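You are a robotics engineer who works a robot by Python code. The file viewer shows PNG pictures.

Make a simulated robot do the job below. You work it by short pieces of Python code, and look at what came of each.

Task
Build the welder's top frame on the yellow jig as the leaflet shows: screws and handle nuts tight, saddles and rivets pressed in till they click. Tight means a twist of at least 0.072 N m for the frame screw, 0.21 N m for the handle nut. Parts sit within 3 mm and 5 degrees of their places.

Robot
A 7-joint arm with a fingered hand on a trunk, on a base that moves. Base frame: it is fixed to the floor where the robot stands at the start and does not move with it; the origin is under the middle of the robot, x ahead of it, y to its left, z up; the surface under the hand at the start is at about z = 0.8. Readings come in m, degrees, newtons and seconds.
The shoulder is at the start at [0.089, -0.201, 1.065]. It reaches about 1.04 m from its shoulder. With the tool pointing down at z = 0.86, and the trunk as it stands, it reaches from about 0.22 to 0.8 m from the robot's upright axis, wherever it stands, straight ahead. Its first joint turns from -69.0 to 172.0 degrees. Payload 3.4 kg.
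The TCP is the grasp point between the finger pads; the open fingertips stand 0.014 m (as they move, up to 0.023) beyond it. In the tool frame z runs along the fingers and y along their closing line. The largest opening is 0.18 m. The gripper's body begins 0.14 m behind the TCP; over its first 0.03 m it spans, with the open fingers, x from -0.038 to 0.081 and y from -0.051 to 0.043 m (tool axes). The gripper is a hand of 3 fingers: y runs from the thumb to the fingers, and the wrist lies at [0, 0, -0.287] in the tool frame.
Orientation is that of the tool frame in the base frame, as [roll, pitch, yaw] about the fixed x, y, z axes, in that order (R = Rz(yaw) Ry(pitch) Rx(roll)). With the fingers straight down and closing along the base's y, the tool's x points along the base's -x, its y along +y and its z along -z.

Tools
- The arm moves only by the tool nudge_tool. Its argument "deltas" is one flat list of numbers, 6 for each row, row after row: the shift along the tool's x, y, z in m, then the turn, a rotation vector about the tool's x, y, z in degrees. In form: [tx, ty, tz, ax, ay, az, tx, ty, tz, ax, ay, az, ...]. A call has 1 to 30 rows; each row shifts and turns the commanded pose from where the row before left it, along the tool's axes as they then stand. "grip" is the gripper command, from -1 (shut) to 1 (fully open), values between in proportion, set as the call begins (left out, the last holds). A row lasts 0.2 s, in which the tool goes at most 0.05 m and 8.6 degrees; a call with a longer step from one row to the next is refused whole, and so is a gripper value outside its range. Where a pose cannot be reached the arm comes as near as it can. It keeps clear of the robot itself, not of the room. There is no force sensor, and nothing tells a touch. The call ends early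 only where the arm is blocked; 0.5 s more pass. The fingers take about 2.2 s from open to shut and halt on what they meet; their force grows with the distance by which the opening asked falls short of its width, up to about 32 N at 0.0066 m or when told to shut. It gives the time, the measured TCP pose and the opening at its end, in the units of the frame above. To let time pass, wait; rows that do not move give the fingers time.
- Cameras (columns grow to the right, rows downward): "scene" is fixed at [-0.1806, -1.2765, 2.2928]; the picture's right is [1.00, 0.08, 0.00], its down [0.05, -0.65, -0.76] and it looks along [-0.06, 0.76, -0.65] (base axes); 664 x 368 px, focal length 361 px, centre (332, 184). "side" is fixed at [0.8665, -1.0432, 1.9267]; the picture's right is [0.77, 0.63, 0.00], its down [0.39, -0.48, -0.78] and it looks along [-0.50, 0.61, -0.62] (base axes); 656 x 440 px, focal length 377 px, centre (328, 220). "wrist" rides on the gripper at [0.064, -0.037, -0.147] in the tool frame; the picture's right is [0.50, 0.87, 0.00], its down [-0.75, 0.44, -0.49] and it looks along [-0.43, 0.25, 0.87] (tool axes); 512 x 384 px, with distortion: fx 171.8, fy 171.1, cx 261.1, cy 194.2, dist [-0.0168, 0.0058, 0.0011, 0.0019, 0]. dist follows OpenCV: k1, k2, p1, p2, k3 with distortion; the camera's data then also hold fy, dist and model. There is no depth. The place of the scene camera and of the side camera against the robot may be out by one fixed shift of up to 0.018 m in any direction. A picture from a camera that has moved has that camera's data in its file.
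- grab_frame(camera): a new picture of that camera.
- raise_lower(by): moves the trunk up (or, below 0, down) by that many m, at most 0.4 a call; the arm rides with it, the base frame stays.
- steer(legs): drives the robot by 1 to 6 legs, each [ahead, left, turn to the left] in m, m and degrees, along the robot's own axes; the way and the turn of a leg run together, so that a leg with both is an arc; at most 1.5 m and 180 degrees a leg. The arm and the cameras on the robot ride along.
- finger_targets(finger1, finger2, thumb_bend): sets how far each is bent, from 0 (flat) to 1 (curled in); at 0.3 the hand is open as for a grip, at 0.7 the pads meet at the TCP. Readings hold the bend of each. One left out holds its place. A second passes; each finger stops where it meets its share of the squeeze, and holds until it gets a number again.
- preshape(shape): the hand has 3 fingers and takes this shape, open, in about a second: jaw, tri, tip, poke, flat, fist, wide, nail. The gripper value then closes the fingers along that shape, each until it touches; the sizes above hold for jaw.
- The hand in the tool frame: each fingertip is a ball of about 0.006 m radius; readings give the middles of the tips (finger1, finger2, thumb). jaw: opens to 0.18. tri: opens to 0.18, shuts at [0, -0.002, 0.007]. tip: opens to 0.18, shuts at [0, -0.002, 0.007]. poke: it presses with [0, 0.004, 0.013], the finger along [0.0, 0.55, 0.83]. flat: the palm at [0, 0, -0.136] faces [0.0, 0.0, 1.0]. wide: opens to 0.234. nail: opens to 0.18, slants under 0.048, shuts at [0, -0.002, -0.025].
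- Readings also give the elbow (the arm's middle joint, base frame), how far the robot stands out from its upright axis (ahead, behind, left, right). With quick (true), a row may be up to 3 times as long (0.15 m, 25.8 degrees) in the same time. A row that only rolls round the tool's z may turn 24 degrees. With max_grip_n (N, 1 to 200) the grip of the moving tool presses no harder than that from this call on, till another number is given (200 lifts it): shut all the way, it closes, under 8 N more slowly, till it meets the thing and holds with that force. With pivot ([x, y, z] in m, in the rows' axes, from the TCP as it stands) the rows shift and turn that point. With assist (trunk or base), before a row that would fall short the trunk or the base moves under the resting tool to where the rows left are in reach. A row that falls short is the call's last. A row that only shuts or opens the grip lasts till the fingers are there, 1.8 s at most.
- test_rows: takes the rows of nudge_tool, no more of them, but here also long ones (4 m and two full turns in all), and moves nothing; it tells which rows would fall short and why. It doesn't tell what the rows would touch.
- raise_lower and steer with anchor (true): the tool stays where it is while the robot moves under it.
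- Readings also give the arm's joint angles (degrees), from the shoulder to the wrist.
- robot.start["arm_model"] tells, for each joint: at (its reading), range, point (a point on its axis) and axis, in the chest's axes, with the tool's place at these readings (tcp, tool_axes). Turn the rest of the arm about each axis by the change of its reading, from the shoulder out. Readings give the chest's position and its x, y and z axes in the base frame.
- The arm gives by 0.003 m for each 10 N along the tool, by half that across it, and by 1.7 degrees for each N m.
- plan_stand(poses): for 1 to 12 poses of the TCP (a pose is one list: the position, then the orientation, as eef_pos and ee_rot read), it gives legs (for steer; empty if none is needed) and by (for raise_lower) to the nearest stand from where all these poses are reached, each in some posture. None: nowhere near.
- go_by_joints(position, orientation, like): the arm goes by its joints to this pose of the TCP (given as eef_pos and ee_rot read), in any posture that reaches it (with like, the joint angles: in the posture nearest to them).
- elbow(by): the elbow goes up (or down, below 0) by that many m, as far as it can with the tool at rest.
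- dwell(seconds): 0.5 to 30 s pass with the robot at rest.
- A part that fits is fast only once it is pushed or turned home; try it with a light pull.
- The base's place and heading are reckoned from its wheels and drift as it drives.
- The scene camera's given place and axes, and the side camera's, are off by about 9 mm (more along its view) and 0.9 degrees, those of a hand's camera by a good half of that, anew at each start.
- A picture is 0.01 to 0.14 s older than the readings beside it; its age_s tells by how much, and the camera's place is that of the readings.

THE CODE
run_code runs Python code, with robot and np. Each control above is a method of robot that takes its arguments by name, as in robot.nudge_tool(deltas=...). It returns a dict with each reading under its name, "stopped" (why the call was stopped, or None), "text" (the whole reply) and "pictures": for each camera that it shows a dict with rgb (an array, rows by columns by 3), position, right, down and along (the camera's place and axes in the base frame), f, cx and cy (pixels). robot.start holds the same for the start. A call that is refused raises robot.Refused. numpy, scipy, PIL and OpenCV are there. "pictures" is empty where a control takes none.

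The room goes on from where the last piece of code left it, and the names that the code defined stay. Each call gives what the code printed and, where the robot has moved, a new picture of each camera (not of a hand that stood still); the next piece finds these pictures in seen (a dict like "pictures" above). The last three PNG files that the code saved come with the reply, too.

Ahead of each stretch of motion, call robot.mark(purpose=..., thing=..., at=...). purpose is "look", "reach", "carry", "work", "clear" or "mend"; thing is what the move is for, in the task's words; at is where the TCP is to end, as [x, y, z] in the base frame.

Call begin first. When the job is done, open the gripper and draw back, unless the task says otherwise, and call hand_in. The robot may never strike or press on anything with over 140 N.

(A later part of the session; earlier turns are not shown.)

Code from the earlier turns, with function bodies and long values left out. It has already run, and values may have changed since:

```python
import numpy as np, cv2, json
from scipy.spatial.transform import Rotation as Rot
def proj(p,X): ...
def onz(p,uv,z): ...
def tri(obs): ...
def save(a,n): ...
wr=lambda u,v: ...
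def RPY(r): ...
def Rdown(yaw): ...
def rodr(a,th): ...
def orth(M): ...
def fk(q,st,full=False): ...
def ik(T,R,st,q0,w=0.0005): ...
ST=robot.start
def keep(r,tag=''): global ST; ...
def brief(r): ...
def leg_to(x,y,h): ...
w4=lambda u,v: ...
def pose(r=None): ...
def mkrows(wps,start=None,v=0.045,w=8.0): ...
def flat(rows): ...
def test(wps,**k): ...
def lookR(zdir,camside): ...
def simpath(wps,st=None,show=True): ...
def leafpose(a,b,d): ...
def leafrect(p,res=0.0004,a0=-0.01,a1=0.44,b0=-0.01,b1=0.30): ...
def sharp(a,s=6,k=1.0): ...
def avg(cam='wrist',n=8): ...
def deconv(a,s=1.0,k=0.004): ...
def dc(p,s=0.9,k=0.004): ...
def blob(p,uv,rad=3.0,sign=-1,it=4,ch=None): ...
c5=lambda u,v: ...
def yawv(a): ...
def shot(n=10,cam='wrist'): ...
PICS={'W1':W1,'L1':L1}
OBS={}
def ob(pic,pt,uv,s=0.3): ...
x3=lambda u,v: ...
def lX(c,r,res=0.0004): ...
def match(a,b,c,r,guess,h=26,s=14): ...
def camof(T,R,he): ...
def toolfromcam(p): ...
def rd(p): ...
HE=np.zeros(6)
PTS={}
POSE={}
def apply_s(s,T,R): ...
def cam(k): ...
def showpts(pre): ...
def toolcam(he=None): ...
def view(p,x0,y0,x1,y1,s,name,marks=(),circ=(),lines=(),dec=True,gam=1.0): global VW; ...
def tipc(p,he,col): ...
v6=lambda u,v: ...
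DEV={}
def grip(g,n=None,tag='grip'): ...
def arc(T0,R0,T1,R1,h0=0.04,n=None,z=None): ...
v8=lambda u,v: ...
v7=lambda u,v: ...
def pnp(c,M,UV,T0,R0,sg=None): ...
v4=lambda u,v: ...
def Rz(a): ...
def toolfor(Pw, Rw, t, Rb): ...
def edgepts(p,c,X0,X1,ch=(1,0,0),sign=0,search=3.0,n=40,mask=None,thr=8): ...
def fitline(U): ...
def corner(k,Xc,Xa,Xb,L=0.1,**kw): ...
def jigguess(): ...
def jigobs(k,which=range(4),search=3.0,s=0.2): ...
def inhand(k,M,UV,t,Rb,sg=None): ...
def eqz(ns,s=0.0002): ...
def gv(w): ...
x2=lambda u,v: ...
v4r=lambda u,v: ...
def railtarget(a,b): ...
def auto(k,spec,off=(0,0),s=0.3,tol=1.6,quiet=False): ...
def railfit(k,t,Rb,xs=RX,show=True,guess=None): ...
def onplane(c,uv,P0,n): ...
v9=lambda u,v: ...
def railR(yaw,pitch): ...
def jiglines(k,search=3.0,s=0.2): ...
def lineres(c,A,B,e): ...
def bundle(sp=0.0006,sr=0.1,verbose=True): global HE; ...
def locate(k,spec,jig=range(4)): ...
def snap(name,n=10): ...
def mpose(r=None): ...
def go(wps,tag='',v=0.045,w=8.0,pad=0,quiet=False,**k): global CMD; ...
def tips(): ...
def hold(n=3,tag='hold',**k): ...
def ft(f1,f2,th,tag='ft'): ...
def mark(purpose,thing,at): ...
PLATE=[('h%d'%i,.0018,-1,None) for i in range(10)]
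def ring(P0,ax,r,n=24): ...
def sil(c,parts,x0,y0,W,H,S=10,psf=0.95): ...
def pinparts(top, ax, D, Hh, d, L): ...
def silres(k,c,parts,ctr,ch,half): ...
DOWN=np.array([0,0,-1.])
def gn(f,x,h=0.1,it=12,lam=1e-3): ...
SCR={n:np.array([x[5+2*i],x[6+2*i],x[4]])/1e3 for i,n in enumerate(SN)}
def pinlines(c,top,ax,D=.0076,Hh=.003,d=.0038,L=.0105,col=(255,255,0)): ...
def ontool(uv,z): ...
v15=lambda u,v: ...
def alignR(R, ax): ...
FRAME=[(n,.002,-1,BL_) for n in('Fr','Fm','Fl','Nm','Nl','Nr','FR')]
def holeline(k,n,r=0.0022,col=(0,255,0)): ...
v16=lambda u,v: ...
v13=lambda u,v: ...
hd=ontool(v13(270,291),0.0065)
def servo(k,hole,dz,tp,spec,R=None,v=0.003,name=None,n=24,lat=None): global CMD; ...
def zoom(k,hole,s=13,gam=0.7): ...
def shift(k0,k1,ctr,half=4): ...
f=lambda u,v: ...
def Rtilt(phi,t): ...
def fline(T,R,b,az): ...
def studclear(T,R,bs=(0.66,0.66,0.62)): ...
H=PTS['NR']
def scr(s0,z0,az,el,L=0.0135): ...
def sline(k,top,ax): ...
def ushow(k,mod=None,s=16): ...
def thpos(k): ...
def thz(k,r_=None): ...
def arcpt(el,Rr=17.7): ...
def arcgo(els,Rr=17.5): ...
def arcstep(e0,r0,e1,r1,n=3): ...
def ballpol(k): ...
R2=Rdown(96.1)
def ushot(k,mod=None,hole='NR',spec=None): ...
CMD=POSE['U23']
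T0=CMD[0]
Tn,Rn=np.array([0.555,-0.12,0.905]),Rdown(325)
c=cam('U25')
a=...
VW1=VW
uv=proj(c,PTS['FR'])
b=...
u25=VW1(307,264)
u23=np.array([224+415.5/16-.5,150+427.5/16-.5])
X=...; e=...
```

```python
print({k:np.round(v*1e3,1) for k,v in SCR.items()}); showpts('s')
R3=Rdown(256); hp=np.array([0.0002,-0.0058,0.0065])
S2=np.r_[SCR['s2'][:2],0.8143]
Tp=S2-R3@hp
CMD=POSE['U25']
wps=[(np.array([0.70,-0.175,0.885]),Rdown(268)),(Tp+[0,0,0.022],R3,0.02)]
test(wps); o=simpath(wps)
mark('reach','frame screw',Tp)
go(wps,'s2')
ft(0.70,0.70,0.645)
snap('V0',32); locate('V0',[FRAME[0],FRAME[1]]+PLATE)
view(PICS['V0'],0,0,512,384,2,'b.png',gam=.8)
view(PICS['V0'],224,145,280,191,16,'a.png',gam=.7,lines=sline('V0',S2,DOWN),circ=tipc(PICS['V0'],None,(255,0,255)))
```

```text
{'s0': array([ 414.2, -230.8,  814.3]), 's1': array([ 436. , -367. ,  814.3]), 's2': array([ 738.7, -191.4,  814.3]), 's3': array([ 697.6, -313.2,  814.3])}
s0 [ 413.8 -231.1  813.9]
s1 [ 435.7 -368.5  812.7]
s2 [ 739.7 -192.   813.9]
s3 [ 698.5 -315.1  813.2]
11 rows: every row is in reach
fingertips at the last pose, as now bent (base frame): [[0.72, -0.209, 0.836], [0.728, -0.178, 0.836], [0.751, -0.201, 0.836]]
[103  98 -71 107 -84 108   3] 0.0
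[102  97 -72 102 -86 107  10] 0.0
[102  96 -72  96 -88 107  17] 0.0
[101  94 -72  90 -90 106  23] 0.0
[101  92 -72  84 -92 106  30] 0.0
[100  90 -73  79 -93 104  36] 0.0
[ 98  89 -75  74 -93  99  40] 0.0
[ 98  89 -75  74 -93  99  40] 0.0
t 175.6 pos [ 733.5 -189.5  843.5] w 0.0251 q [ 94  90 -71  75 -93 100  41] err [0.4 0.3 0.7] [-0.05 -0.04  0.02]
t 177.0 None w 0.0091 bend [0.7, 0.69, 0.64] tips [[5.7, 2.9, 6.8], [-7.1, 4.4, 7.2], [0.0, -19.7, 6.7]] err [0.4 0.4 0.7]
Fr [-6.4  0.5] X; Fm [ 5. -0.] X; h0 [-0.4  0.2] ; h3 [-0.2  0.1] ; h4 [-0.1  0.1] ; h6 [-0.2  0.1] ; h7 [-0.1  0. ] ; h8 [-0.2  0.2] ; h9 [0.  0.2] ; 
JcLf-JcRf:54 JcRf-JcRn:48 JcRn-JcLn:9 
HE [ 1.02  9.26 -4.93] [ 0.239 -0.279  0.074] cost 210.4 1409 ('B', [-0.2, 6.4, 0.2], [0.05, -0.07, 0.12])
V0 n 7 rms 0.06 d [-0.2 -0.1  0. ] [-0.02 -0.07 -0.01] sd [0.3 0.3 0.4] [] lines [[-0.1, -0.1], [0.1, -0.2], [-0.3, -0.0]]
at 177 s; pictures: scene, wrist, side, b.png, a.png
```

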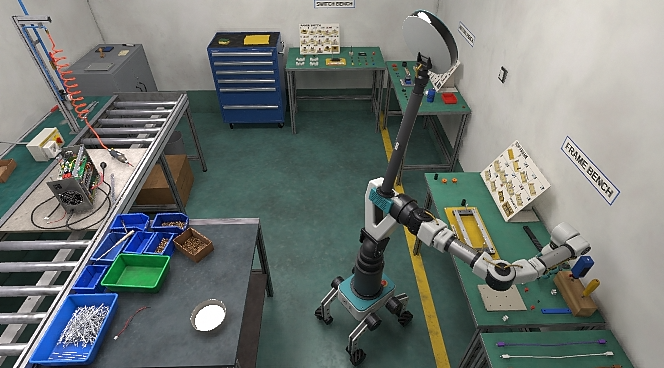

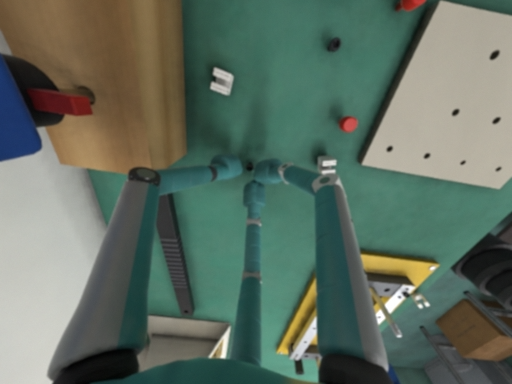

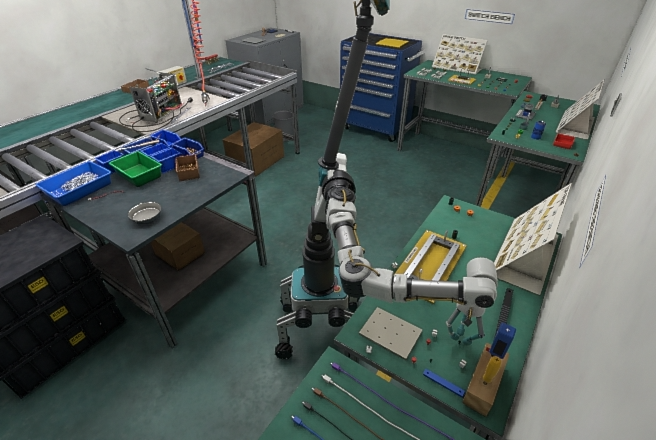

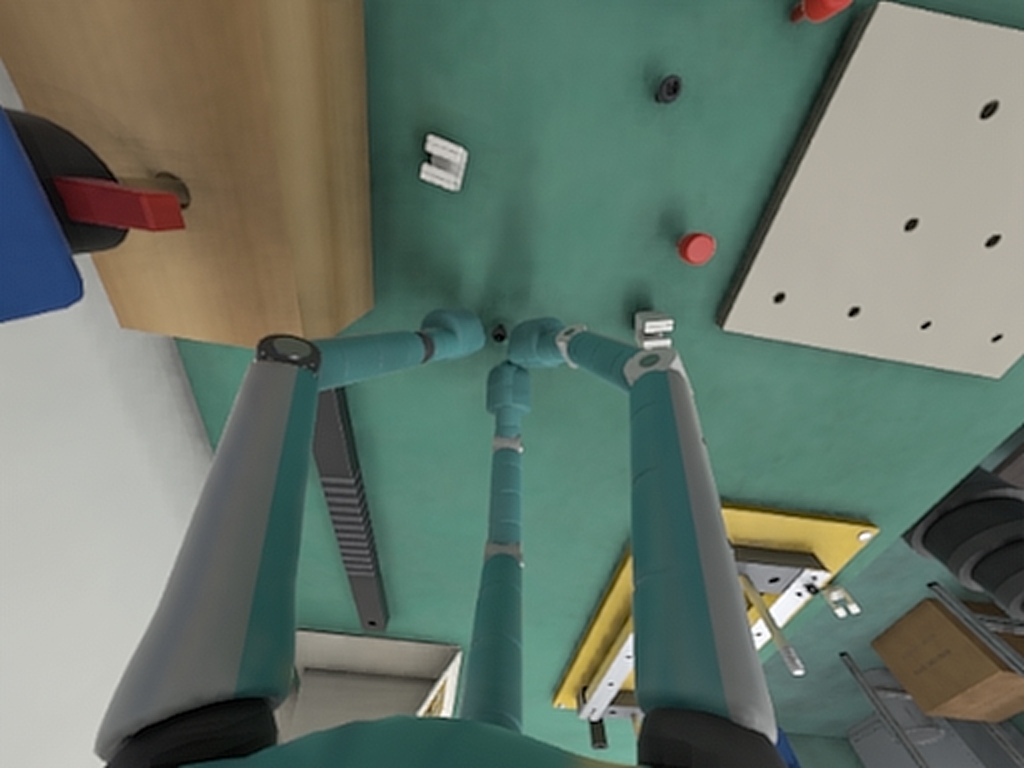

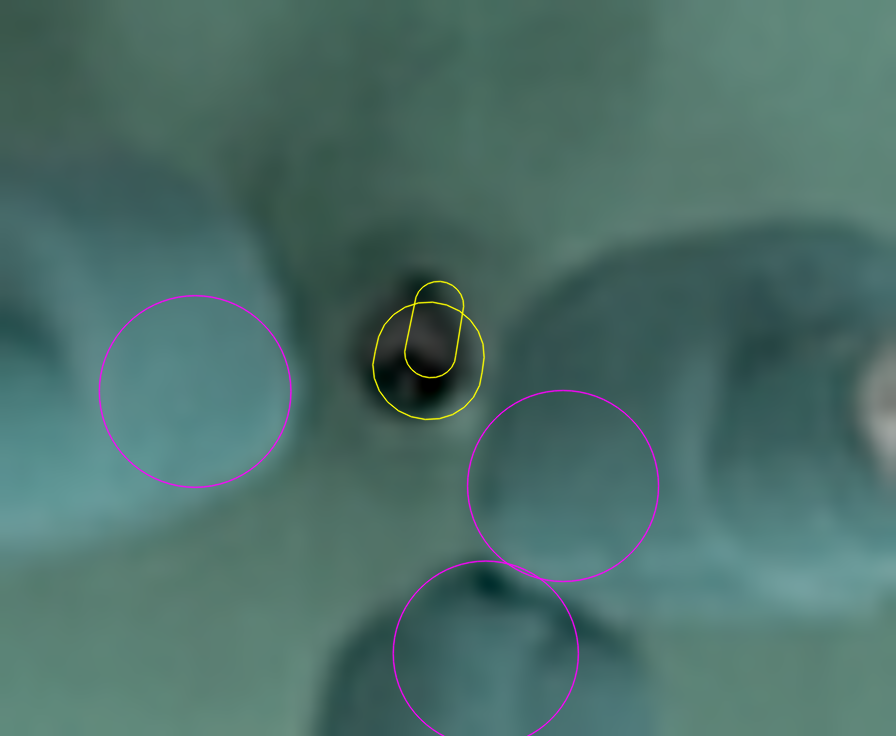

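```python
def headfit(k,S,ctrh=0.0015):
    c=cam(k); f=lambda x:silres(k,c,pinparts(S+np.r_[x*1e-3,0],DOWN,.0076,.003,.0036,.0105),S,[0,1,0],6)
    return gn(f,[0,0])
X=onz(cam('V0'),VW(411,359),0.8128); print(np.round(X*1e3,1))
S2=np.r_[X[:2],0.8143]
CMD=POSE['V0']; Tp=S2-R3@hp
go([(Tp+[0,0,0.012],R3,0.005),(Tp,R3,0.004)],'down')
def pshot(k,S,spec):
    snap(k,24); auto(k,spec,quiet=True); jiglines(k); bundle(verbose=False); T,R=POSE[k]
    print('t',ST['time'],tips(),'dev',np.round(DEV[k][:3]*1e3,1),'pose-cmd',np.round((T-CMD[0])*1e3,1),'head in tool',np.round(R.T@(S-T)*1e3,1))
    return view(PICS[k],224,150,280,196,16,None,gam=.7,lines=sline(k,S,DOWN),circ=tipc(PICS[k],None,(255,0,255)))
save(pshot('V1',S2,PLATE),'a.png')
```

```text
[ 739.9 -191.2  812.8]
t 178.7 pos [ 734.4 -189.2  821.7] w 0.009 q [ 92  90 -72  75 -92  97  41] err [0.1 0.4 0.9] [-0.07  0.27 -0.18]
t 178.7 [[6.8, 3.6, 8.2], [-7.1, 4.4, 7.2], [0.0, -19.7, 6.7]] dev [-0.1 -0.4 -0.1] pose-cmd [ 0.3 -0.1  1.3] head in tool [ 0.2 -5.5  7.8]
at 179 s; pictures: scene, wrist, side, a.png
```

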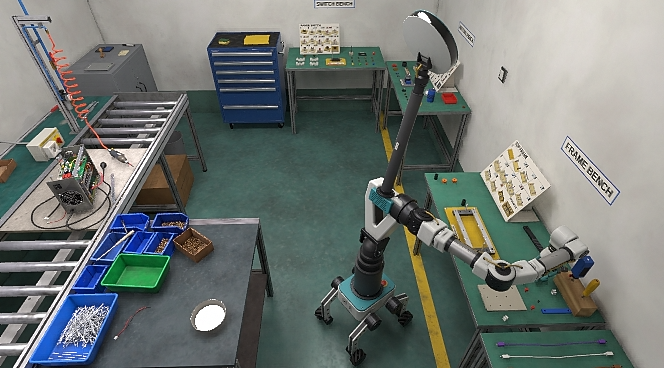

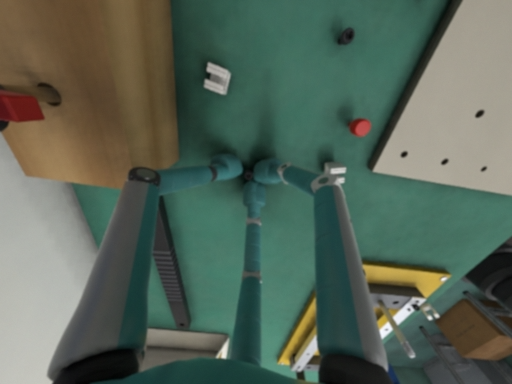

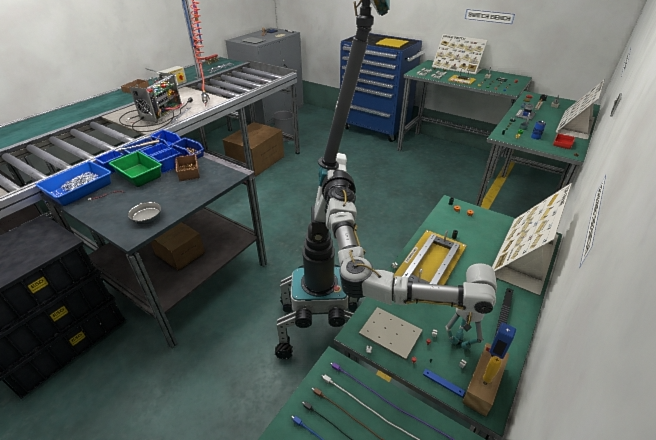

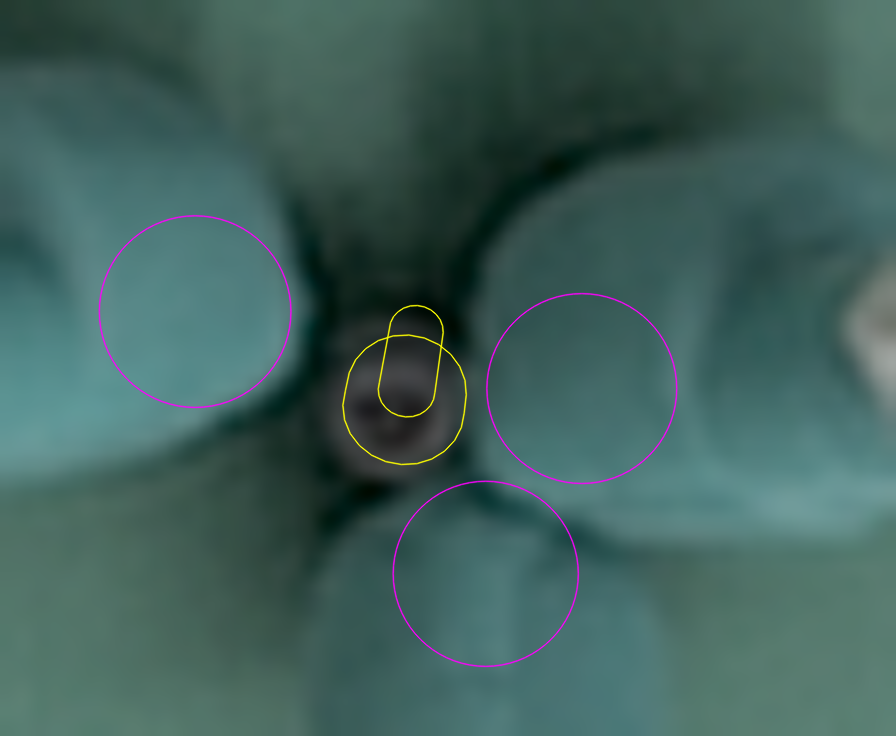

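```python
T,R=POSE['V1']; hcur=ontool(VW(391,414),0.0078); print(np.round(hcur*1e3,1))
CMD=(T,R); Tp=T+R@(hcur-np.array([0,-0.0041,0.0065]))
go([(Tp,R3,0.002)],'notch')
ft(0.70,0.70,0.683); r=keep(robot.dwell(seconds=1.0),'dw'); print(tips())
mark('carry','frame screw',[0.5258,0.2263,0.865])
go([(Tp+[0,0,0.008],R3,0.004),(Tp+[0,0,0.03],R3,0.012)],'lift')
snap('V2',32)
a=view(PICS['V2'],234,160,268,194,15,None,gam=.6,circ=tipc(PICS['V2'],None,(255,0,255)),lines=pinlines(toolcam(),hd,np.array([0,0,1.]),d=.003))
b=view(PICS['T2'],234,160,268,194,15,None,gam=.6,circ=tipc(PICS['T2'],None,(255,0,255)),lines=pinlines(toolcam(),hd,np.array([0,0,1.]),d=.003))
save(np.hstack([a,b]),'a.png'); print(tips())
```

```text
[-0.5 -6.   7.8]
t 179.4 pos [ 736.3 -189.4  819.8] w 0.009 q [ 92  90 -72  75 -92  96  40] err [-0.4  0.2 -1. ] [-0.05 -0.05  0.32]
t 180.4 None w 0.001 bend [0.7, 0.7, 0.67] tips [[6.8, 3.6, 8.2], [-7.1, 4.4, 7.2], [-0.2, -11.3, 6.9]] err [-0.3  0.2 -1.1]
[[6.8, 3.6, 8.2], [-7.1, 4.4, 7.2], [0.5, -11.5, 8.0]]
t 182.6 pos [ 736.6 -189.1  849.4] w 0.0007 q [ 94  90 -69  74 -94 101  40] err [ 0.   0.5 -1.4] [ 0.03 -0.17  0.32]
[[6.8, 3.6, 8.2], [-7.1, 4.4, 7.2], [0.5, -11.5, 8.0]]
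at 183 s; pictures: scene, wrist, side, a.png
```

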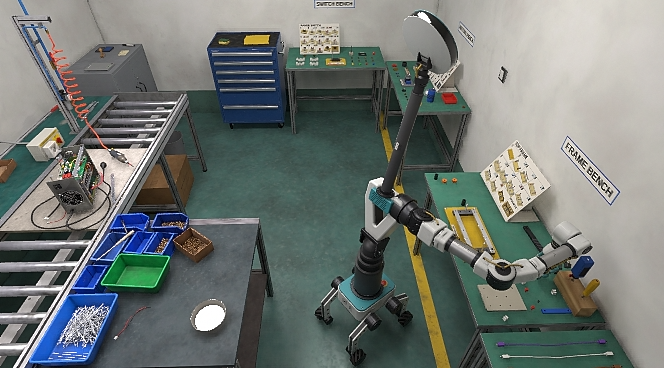

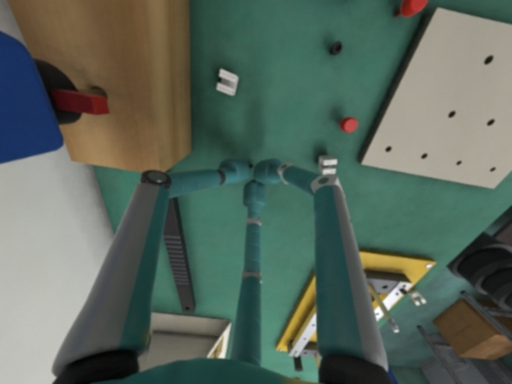

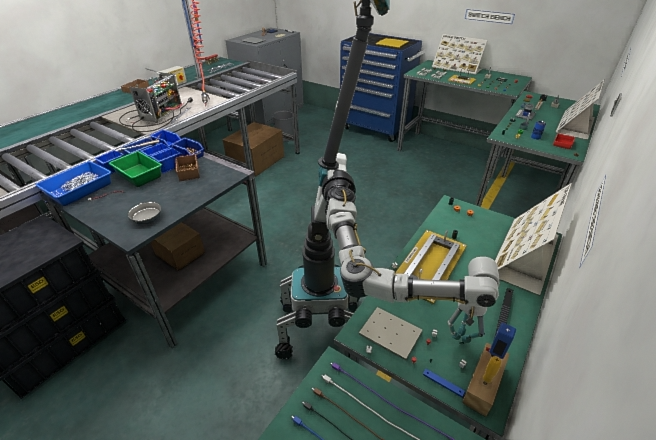

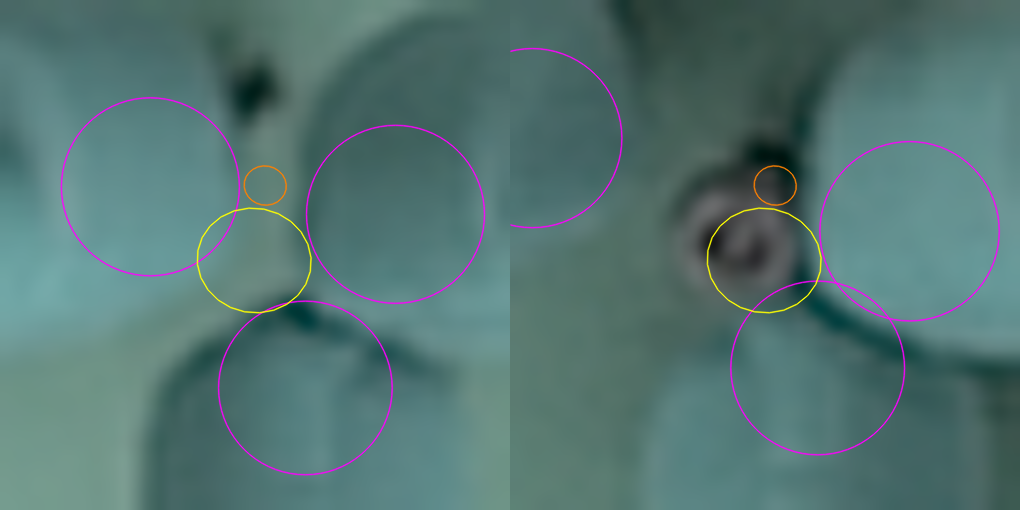

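```python
mark('mend','frame screw',CMD[0])
ft(0.63,0.63,0.61)
snap('V3',32); auto('V3',PLATE,quiet=True); jiglines('V3'); bundle(verbose=False)
view(PICS['V3'],224,145,280,191,16,'a.png',gam=.7,lines=sline('V3',S2,DOWN),circ=tipc(PICS['V3'],None,(255,0,255)))
```

```text
t 184.0 None w 0.0207 bend [0.66, 0.65, 0.62] tips [[14.3, 7.6, 6.6], [-15.2, 8.4, 6.2], [0.1, -24.0, 7.9]] err [-0.1  0.1 -1.1]
at 184 s; pictures: scene, wrist, side, a.png
```

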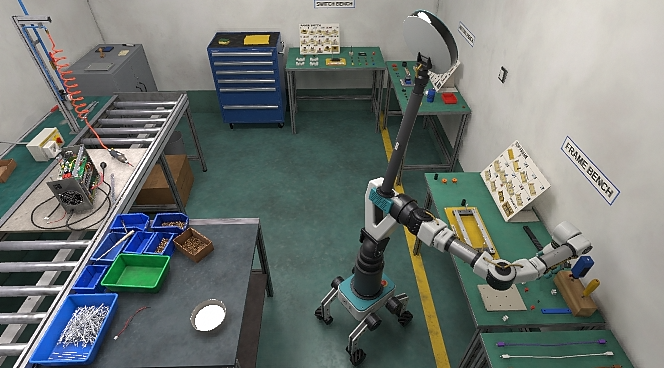

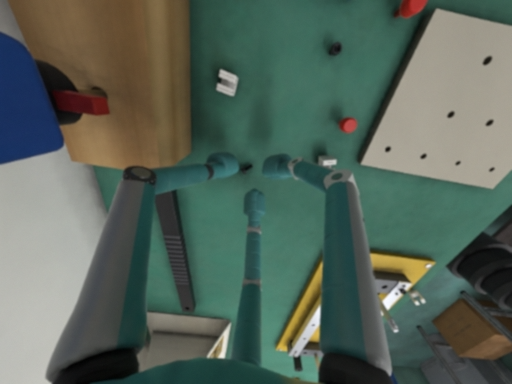

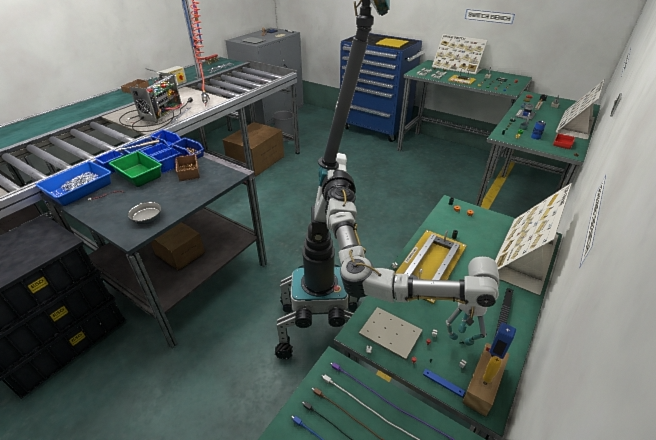

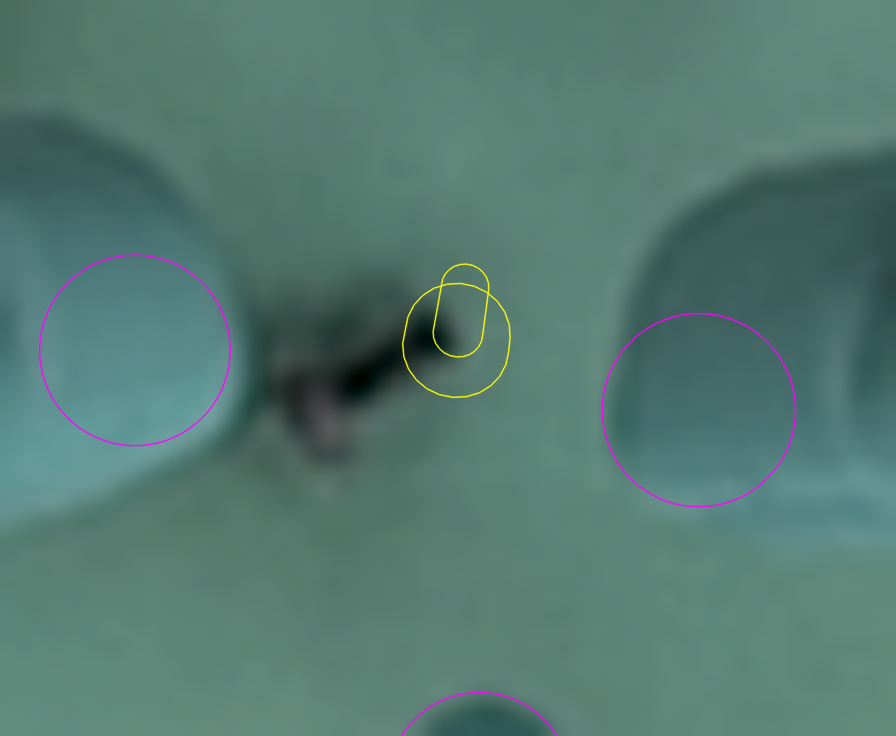

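```python
ZB=0.8005
def lying(hx,hy,az,el=10.4):
    a=np.array([np.cos(np.radians(az))*np.cos(np.radians(el)),np.sin(np.radians(az))*np.cos(np.radians(el)),np.sin(np.radians(el))])
    C=np.array([hx,hy,ZB+0.004]); return C+a*0.0015,-a
c=cam('V3'); Ph=onz(c,VW(316,417),ZB+0.004); Pt=onz(c,VW(440,335),ZB+0.002); az=np.degrees(np.arctan2(*(Ph-Pt)[1::-1])); print(np.round(Ph*1e3,1),np.round(Pt*1e3,1),az,np.linalg.norm(Ph-Pt))
view(PICS['V3'],232,153,262,180,28,'a.png',gam=.7,lines=sline('V3',*lying(Ph[0],Ph[1],az)))
```

```text
[ 748.3 -179.2  804.5] [ 740.8 -187.5  802.5] 47.870926219793205 0.011381983813643177
at 184 s; pictures: a.png
```

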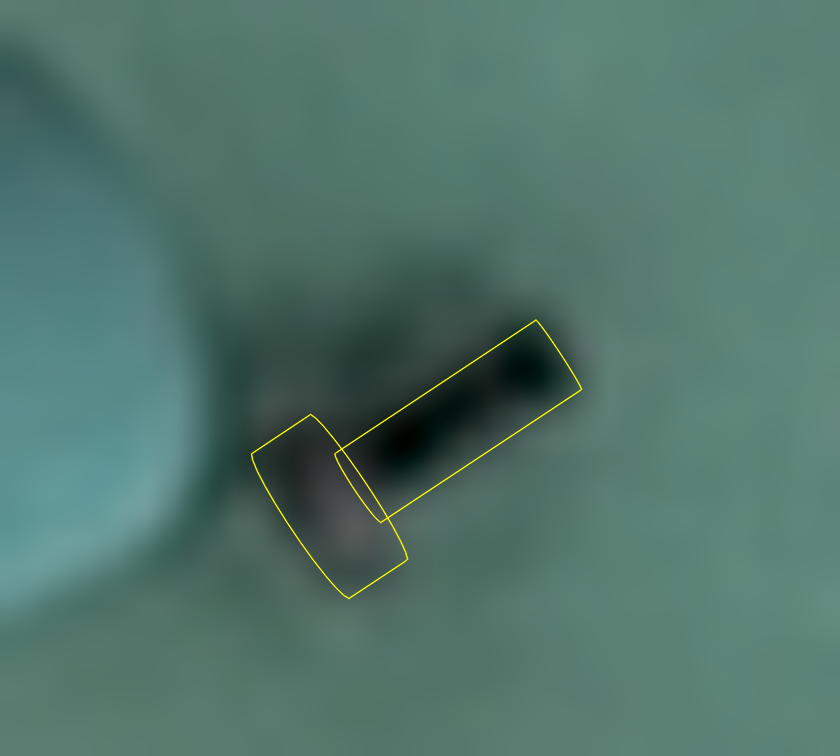

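```python
a=view(PICS['V0'],0,30,200,190,4.5,None,gam=.8); b=view(PICS['V3'],0,30,200,190,4.5,None,gam=.8)
save(a,'a.png'); save(b,'b.png')
a=view(PICS['U18'],372,170,512,320,6,'c.png',gam=.8)
```

```text
at 184 s; pictures: a.png, b.png, c.png
```

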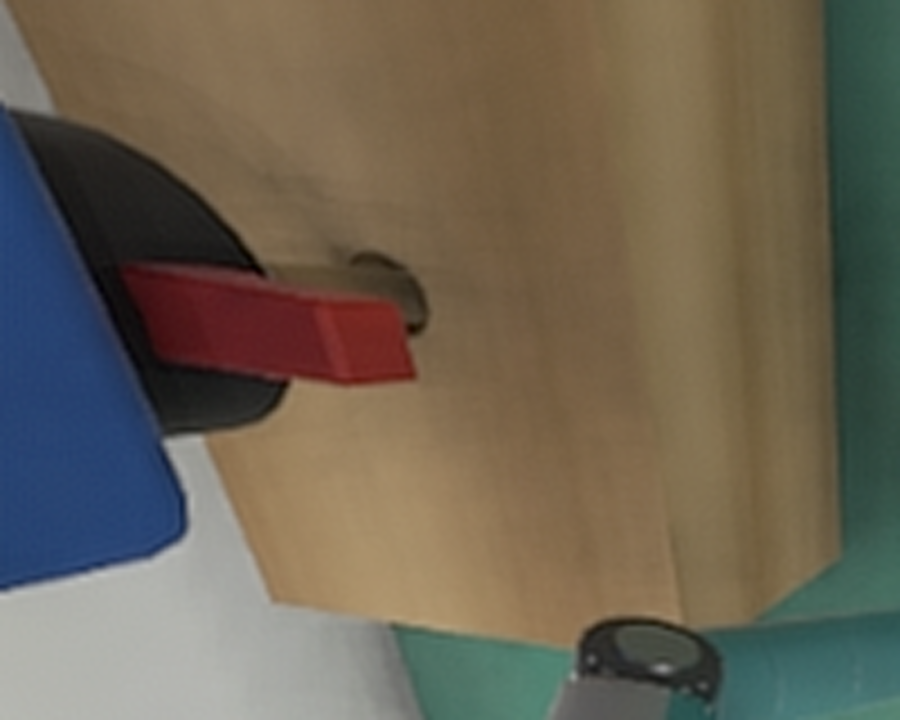

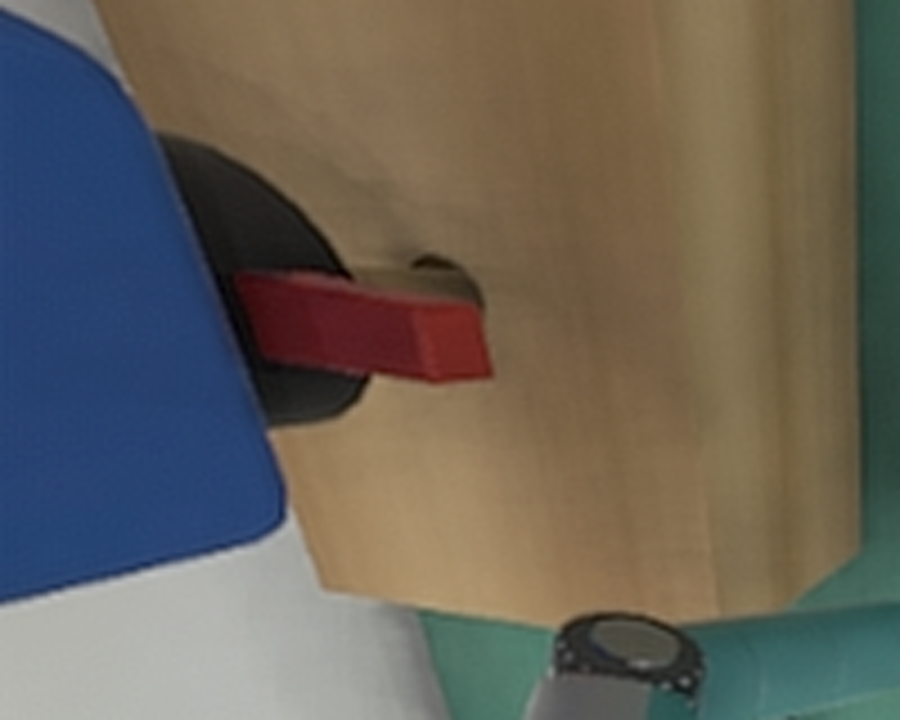

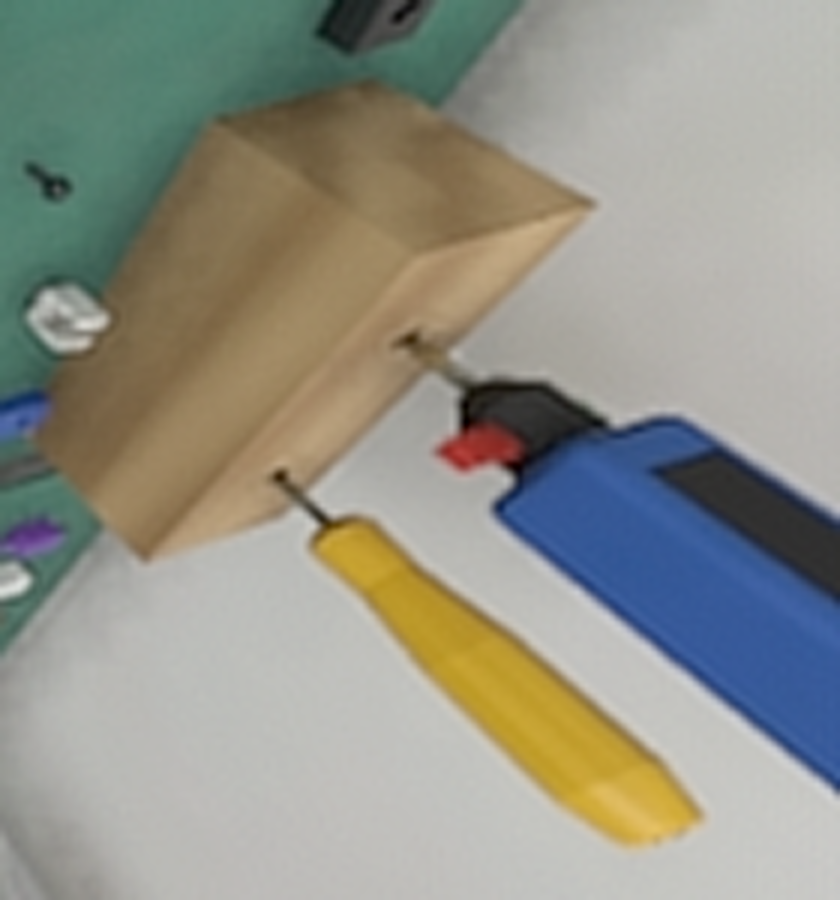

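```python
f0=lambda u_,v_:np.array([(u_+.5)/4.5-.5,30+(v_+.5)/4.5-.5]); f18=lambda u_,v_:np.array([372+(u_+.5)/6-.5,170+(v_+.5)/6-.5])
TB={}
for n,o in dict(hole=[('V0',f0(392,293)),('V3',f0(448,292)),('U18',f18(408,342))],
                bcorner=[('V0',f0(840,560)),('V3',f0(860,548)),('U18',f18(215,122))],
                bfar=[('V0',f0(272,602)),('V3',f0(325,588)),('U18',f18(597,205))],
                levA=[('V0',f0(415,378)),('V3',f0(492,377)),('U18',f18(438,452))],
                blue=[('V0',f0(187,520)),('V3',f0(285,510)),('U18',f18(612,432))]).items():
    X,e=tri([(cam(k),uv) for k,uv in o]); TB[n]=X; print(n,np.round(X*1e3,1),e)
c=cam('U18'); zt=TB['hole'][2]
for n,uv in (('topcorner',f18(415,255)),('topcorner2',f18(148,562)),('hole2',f18(280,476))): TB[n]=onz(c,uv,zt); print(n,np.round(TB[n]*1e3,1))
print(np.round(onz(c,f18(35,438),ZB)*1e3,1))
```

```text
hole [ 853.1 -232.4  871.4] [array([-0.7, -0.2]), array([0.3, 0.4]), array([-0.2, -0. ])]
bcorner [ 813.5 -183.5  802. ] [array([-0.1, -0.7]), array([-0.1,  0.8]), array([-0.1,  0. ])]
bfar [ 883.2 -176.3  870.5] [array([ 0.5, -0.3]), array([0.1, 0. ]), array([0.3, 0. ])]
levA [ 819.4 -233.   907.7] [array([ 1.4, -0.9]), array([ 2. , -0.8]), array([1.3, 0.1])]
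blue [ 839.3 -212.8  918.1] [array([-6.,  3.]), array([-6. ,  2.5]), array([-4.6, -0.7])]
topcorner [ 808.9 -180.6  871.4]
topcorner2 [ 830.6 -366.   871.4]
hole2 [ 862.  -315.   871.4]
[ 848.2 -383.2  800.5]
at 184 s; pictures: none, as the robot has not moved
```

```python
def lean(R,az,deg):
    d=np.array([np.cos(np.radians(az)),np.sin(np.radians(az)),0]); return Rot.from_rotvec(np.cross([0,0,1],d)*np.radians(deg)).as_matrix()@R
AZ=48.0
R4=lean(lean(Rdown(AZ+180),AZ,8),AZ-90,2.5)
Ph=np.array([0.7483,-0.1792,ZB+0.004])
def g1pose(Ph,R,yh,clear=0.0005,xh=0.0):
    balls=np.array([[0.006,0.003,0.0073],[-0.006,0.003,0.0073],[0,-0.014,0.0073]])
    zlow=(balls@R.T)[:,2].min(); Tz=ZB+0.0062+clear-zlow
    zh=(Ph[2]-Tz-R[2,0]*xh-R[2,1]*yh)/R[2,2]; h=np.array([xh,yh,zh]); return Ph-R@h,h
Tg,hg=g1pose(Ph,R4,-0.0065); print(np.round(Tg*1e3,1),np.round(hg*1e3,1))
CMD=POSE['V3']
wps=[(Tg+[0,0,0.012],R4,0.01,7)]; test(wps+[(Tg,R4)])
mark('mend','frame screw',Tg)
go(wps,'over',max_grip_n=5)
ft(0.70,0.70,0.63); r=keep(robot.dwell(seconds=0.6),'dw')
def lshot(k,mod,spec,x0=226,y0=150,s=18,W=48,Hh=44):
    snap(k,32); auto(k,spec,quiet=True); jiglines(k); bundle(verbose=False); T,R=POSE[k]
    print('t',ST['time'],tips(),'dev',np.round(DEV[k][:3]*1e3,1),'pose-cmd',np.round((T-CMD[0])*1e3,1))
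    return view(PICS[k],x0,y0,x0+W,y0+Hh,s,None,gam=.65,lines=sline(k,*mod) if mod else [],circ=tipc(PICS[k],None,(255,0,255)))
save(lshot('V4',lying(Ph[0],Ph[1],AZ),PLATE),'a.png')
```

```text
[ 744.8 -174.1  815.1] [ 0.  -6.5 10.5]
6 rows: every row is in reach
fingertips at the last pose, as now bent (base frame): [[0.728, -0.185, 0.81], [0.747, -0.163, 0.805], [0.76, -0.197, 0.805]]
t 185.6 pos [ 744.3 -174.5  826.6] w 0.0275 q [ 93  81 -69  64 -98 108  66] err [-0.5 -0.5 -0.6] [-0.07  0.4  -0.17]
t 186.9 None w 0.0142 bend [0.68, 0.69, 0.63] tips [[9.1, 4.7, 7.6], [-8.2, 5.2, 6.3], [-0.1, -22.7, 7.3]] err [-0.5 -0.3 -0.5]
t 187.5 [[5.5, 4.0, 8.0], [-6.9, 3.6, 7.9], [-0.1, -22.7, 7.3]] dev [ 0.1  0.3 -0. ] pose-cmd [-0.4 -0.  -0.5]
at 188 s; pictures: scene, wrist, side, a.png
```

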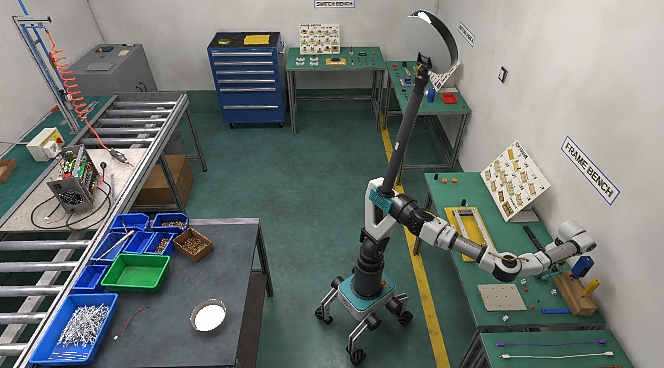

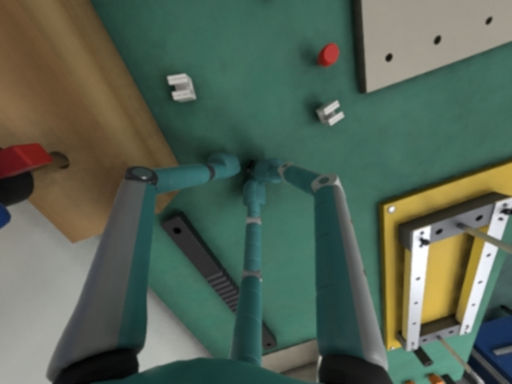

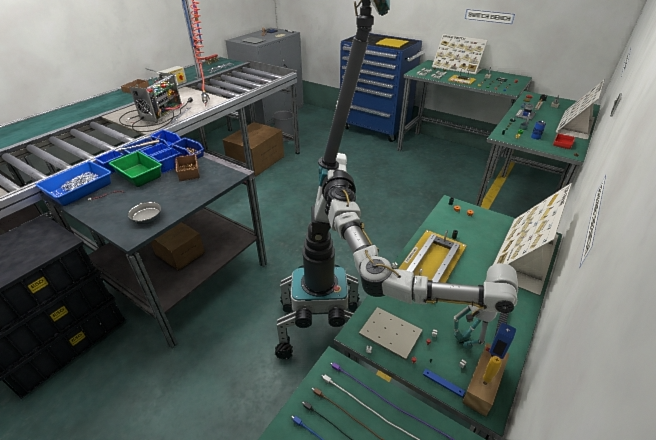

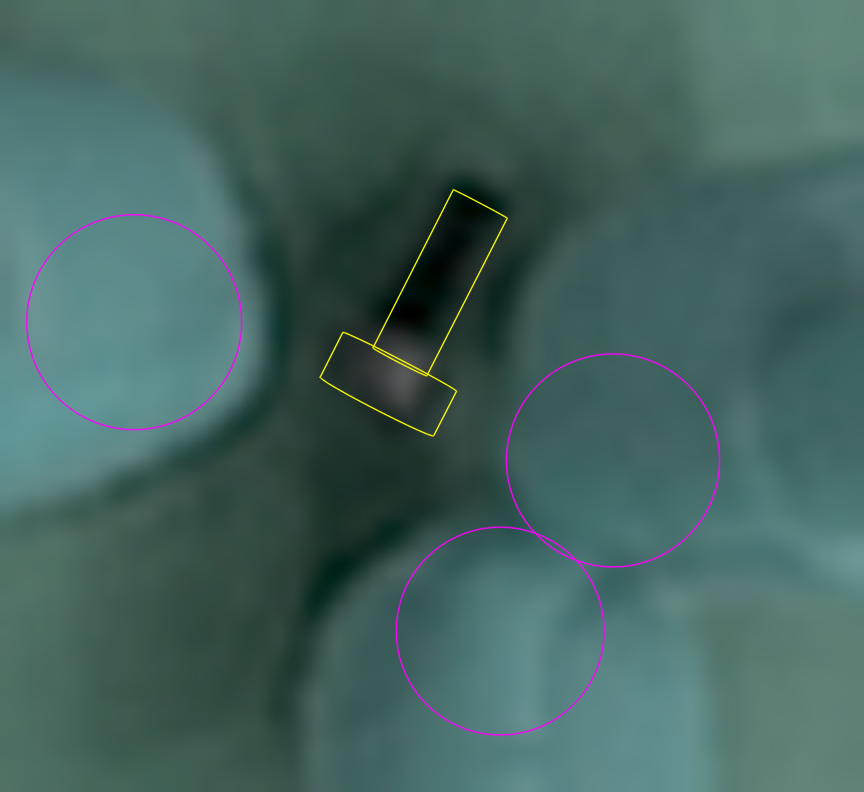

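```python
Ph=np.array([0.7483,-0.1792,ZB+0.004])
Tg,hg=g1pose(Ph,R4,-0.0052,clear=0.0003,xh=-0.0004)
CMD=POSE['V4']
go([(Tg+[0,0,0.005],R4,0.004),(Tg,R4,0.0025)],'down')
a=lshot('V5',lying(Ph[0],Ph[1],AZ),PLATE); T,R=POSE['V5']; print('head in tool',np.round(R.T@(Ph-T)*1e3,1),np.round(hg*1e3,1))
save(a,'a.png')
```

```text
t 188.6 pos [ 745.8 -174.3  815.2] w 0.0119 q [ 92  81 -69  64 -97 106  66] err [0.3 1.  0.2] [ 0.03 -0.09 -0.13]
t 188.6 [[5.5, 4.0, 8.0], [-6.9, 3.6, 7.9], [-0.1, -22.7, 7.3]] dev [-0.1 -0.1  0.3] pose-cmd [ 0.1 -0.4  1.1]
head in tool [-0.8 -4.9 11.3] [-0.4 -5.2 10.3]
at 189 s; pictures: scene, wrist, side, a.png
```

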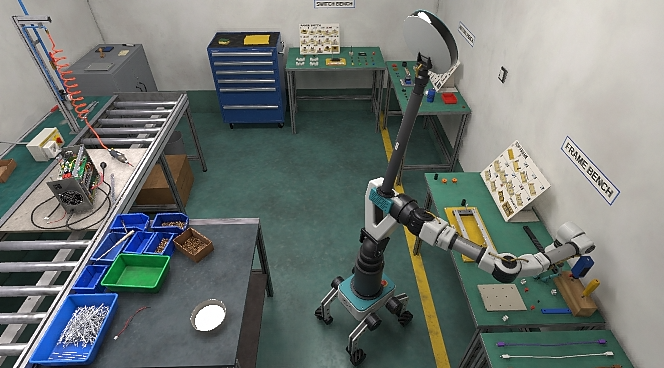

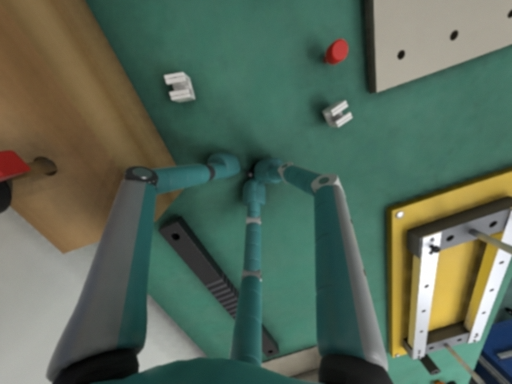

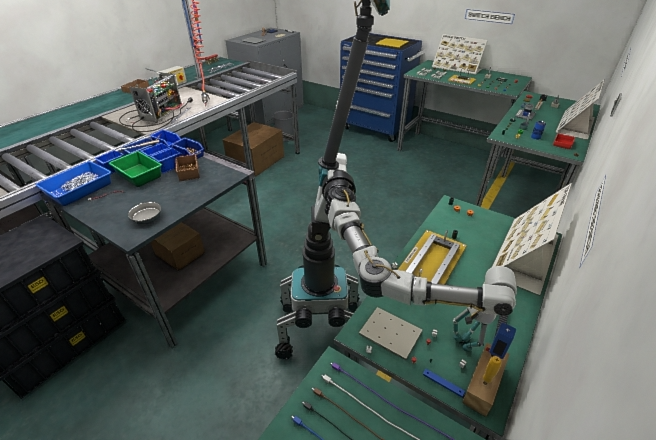

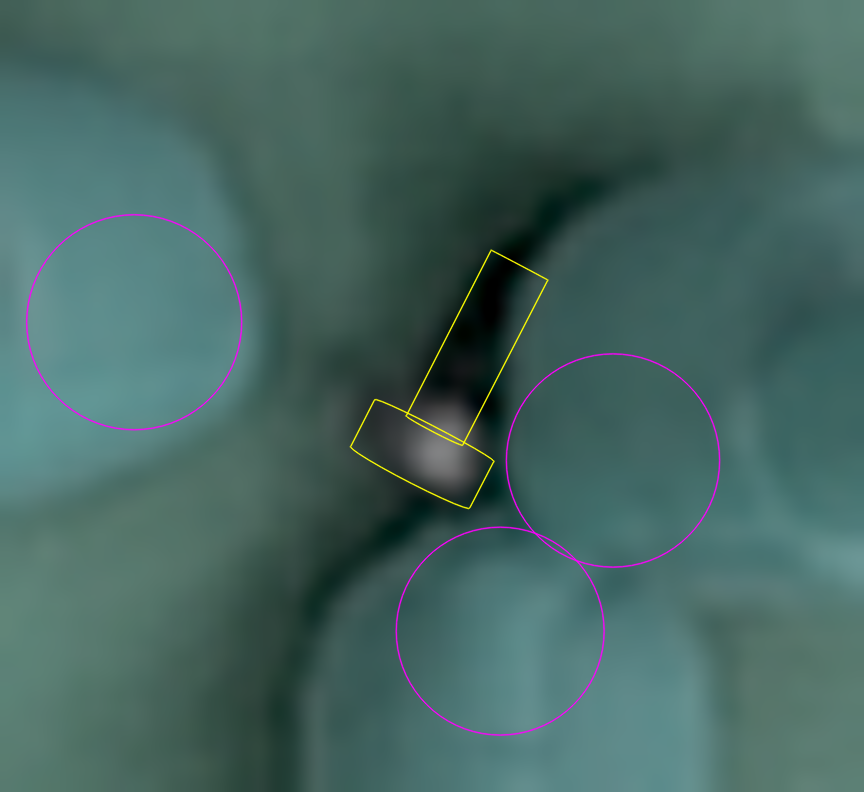

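```python
Tg,hg=g1pose(Ph,R4,-0.0043,clear=0.0002,xh=-0.0004)
CMD=POSE['V5']
go([(Tg,R4,0.002)],'down')
r=keep(robot.finger_targets(thumb_bend=0.715),'th'); print(tips())
r=keep(robot.dwell(seconds=1.2),'dw')
a=lshot('V6',lying(Ph[0],Ph[1],AZ),PLATE); T,R=POSE['V6']; print('head in tool',np.round(R.T@(Ph-T)*1e3,1),np.round(hg*1e3,1),ST['bend'])
save(a,'a.png')
```

```text
t 189.3 pos [ 745.4 -176.1  816.1] w 0.0107 q [ 92  81 -69  64 -97 106  66] err [-0.7 -0.2  1.2] [-0.09 -0.37 -0.19]
[[6.2, 4.3, 6.6], [-5.8, 2.2, 6.4], [0.3, -20.7, 7.7]]
t 191.7 [[6.2, 4.3, 6.6], [-5.8, 2.2, 6.4], [0.3, -20.7, 7.7]] dev [0.2 0.3 0. ] pose-cmd [ 0.2 -0.2  1.1]
head in tool [-0.6 -4.  11.3] [-0.4 -4.3 10.2] [0.7, 0.7, 0.63]
at 192 s; pictures: scene, wrist, side, a.png
```

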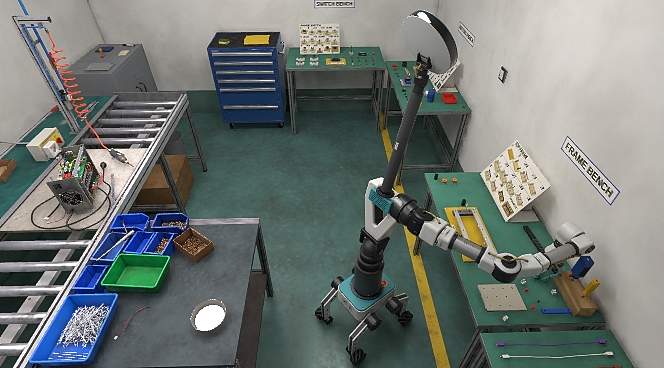

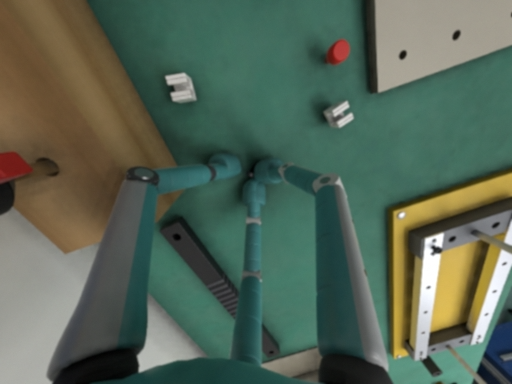

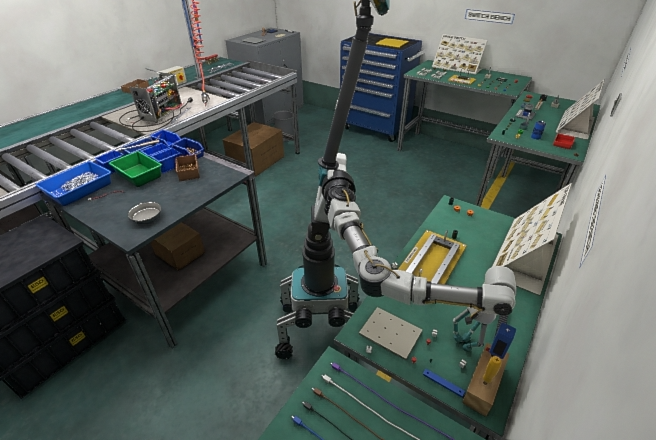

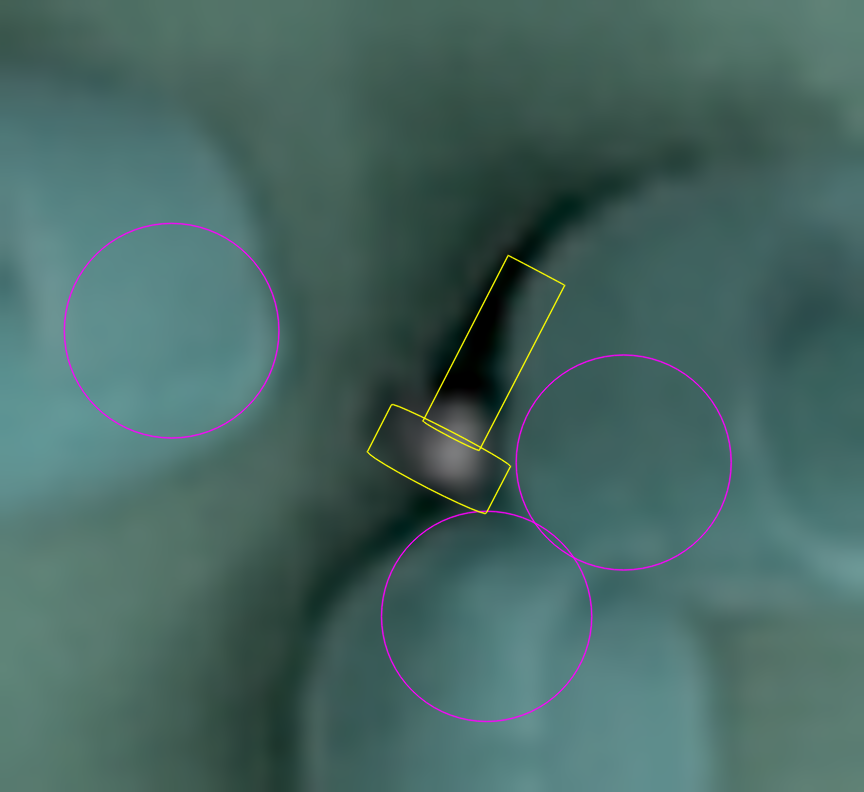

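```python
go([(CMD[0]+[0,0,0.0021],R4,0.003)],'ease')
r=keep(robot.finger_targets(thumb_bend=0.715),'th'); print(tips())
r=keep(robot.dwell(seconds=1.0),'dw')
a=lshot('V7',lying(Ph[0],Ph[1],AZ),PLATE); T,R=POSE['V7']; print('head in tool',np.round(R.T@(Ph-T)*1e3,1),np.round(hg*1e3,1),ST['bend'])
save(a,'a.png')
```

```text
t 192.1 pos [ 745.4 -176.   816.4] w 0.0111 q [ 92  81 -69  64 -97 106  66] err [-0.7 -0.1 -0.5] [-0.24 -0.24 -0.09]
[[6.2, 4.3, 6.6], [-5.8, 2.2, 6.4], [-0.1, -20.8, 8.0]]
t 193.9 [[6.2, 4.3, 6.6], [-5.8, 2.2, 6.4], [-0.1, -20.8, 8.0]] dev [-0.   0.4 -0.2] pose-cmd [ 0.3 -0.2  0.3]
head in tool [-0.7 -4.  12.6] [-0.4 -4.3 10.2] [0.7, 0.7, 0.64]
at 194 s; pictures: scene, wrist, side, a.png
```

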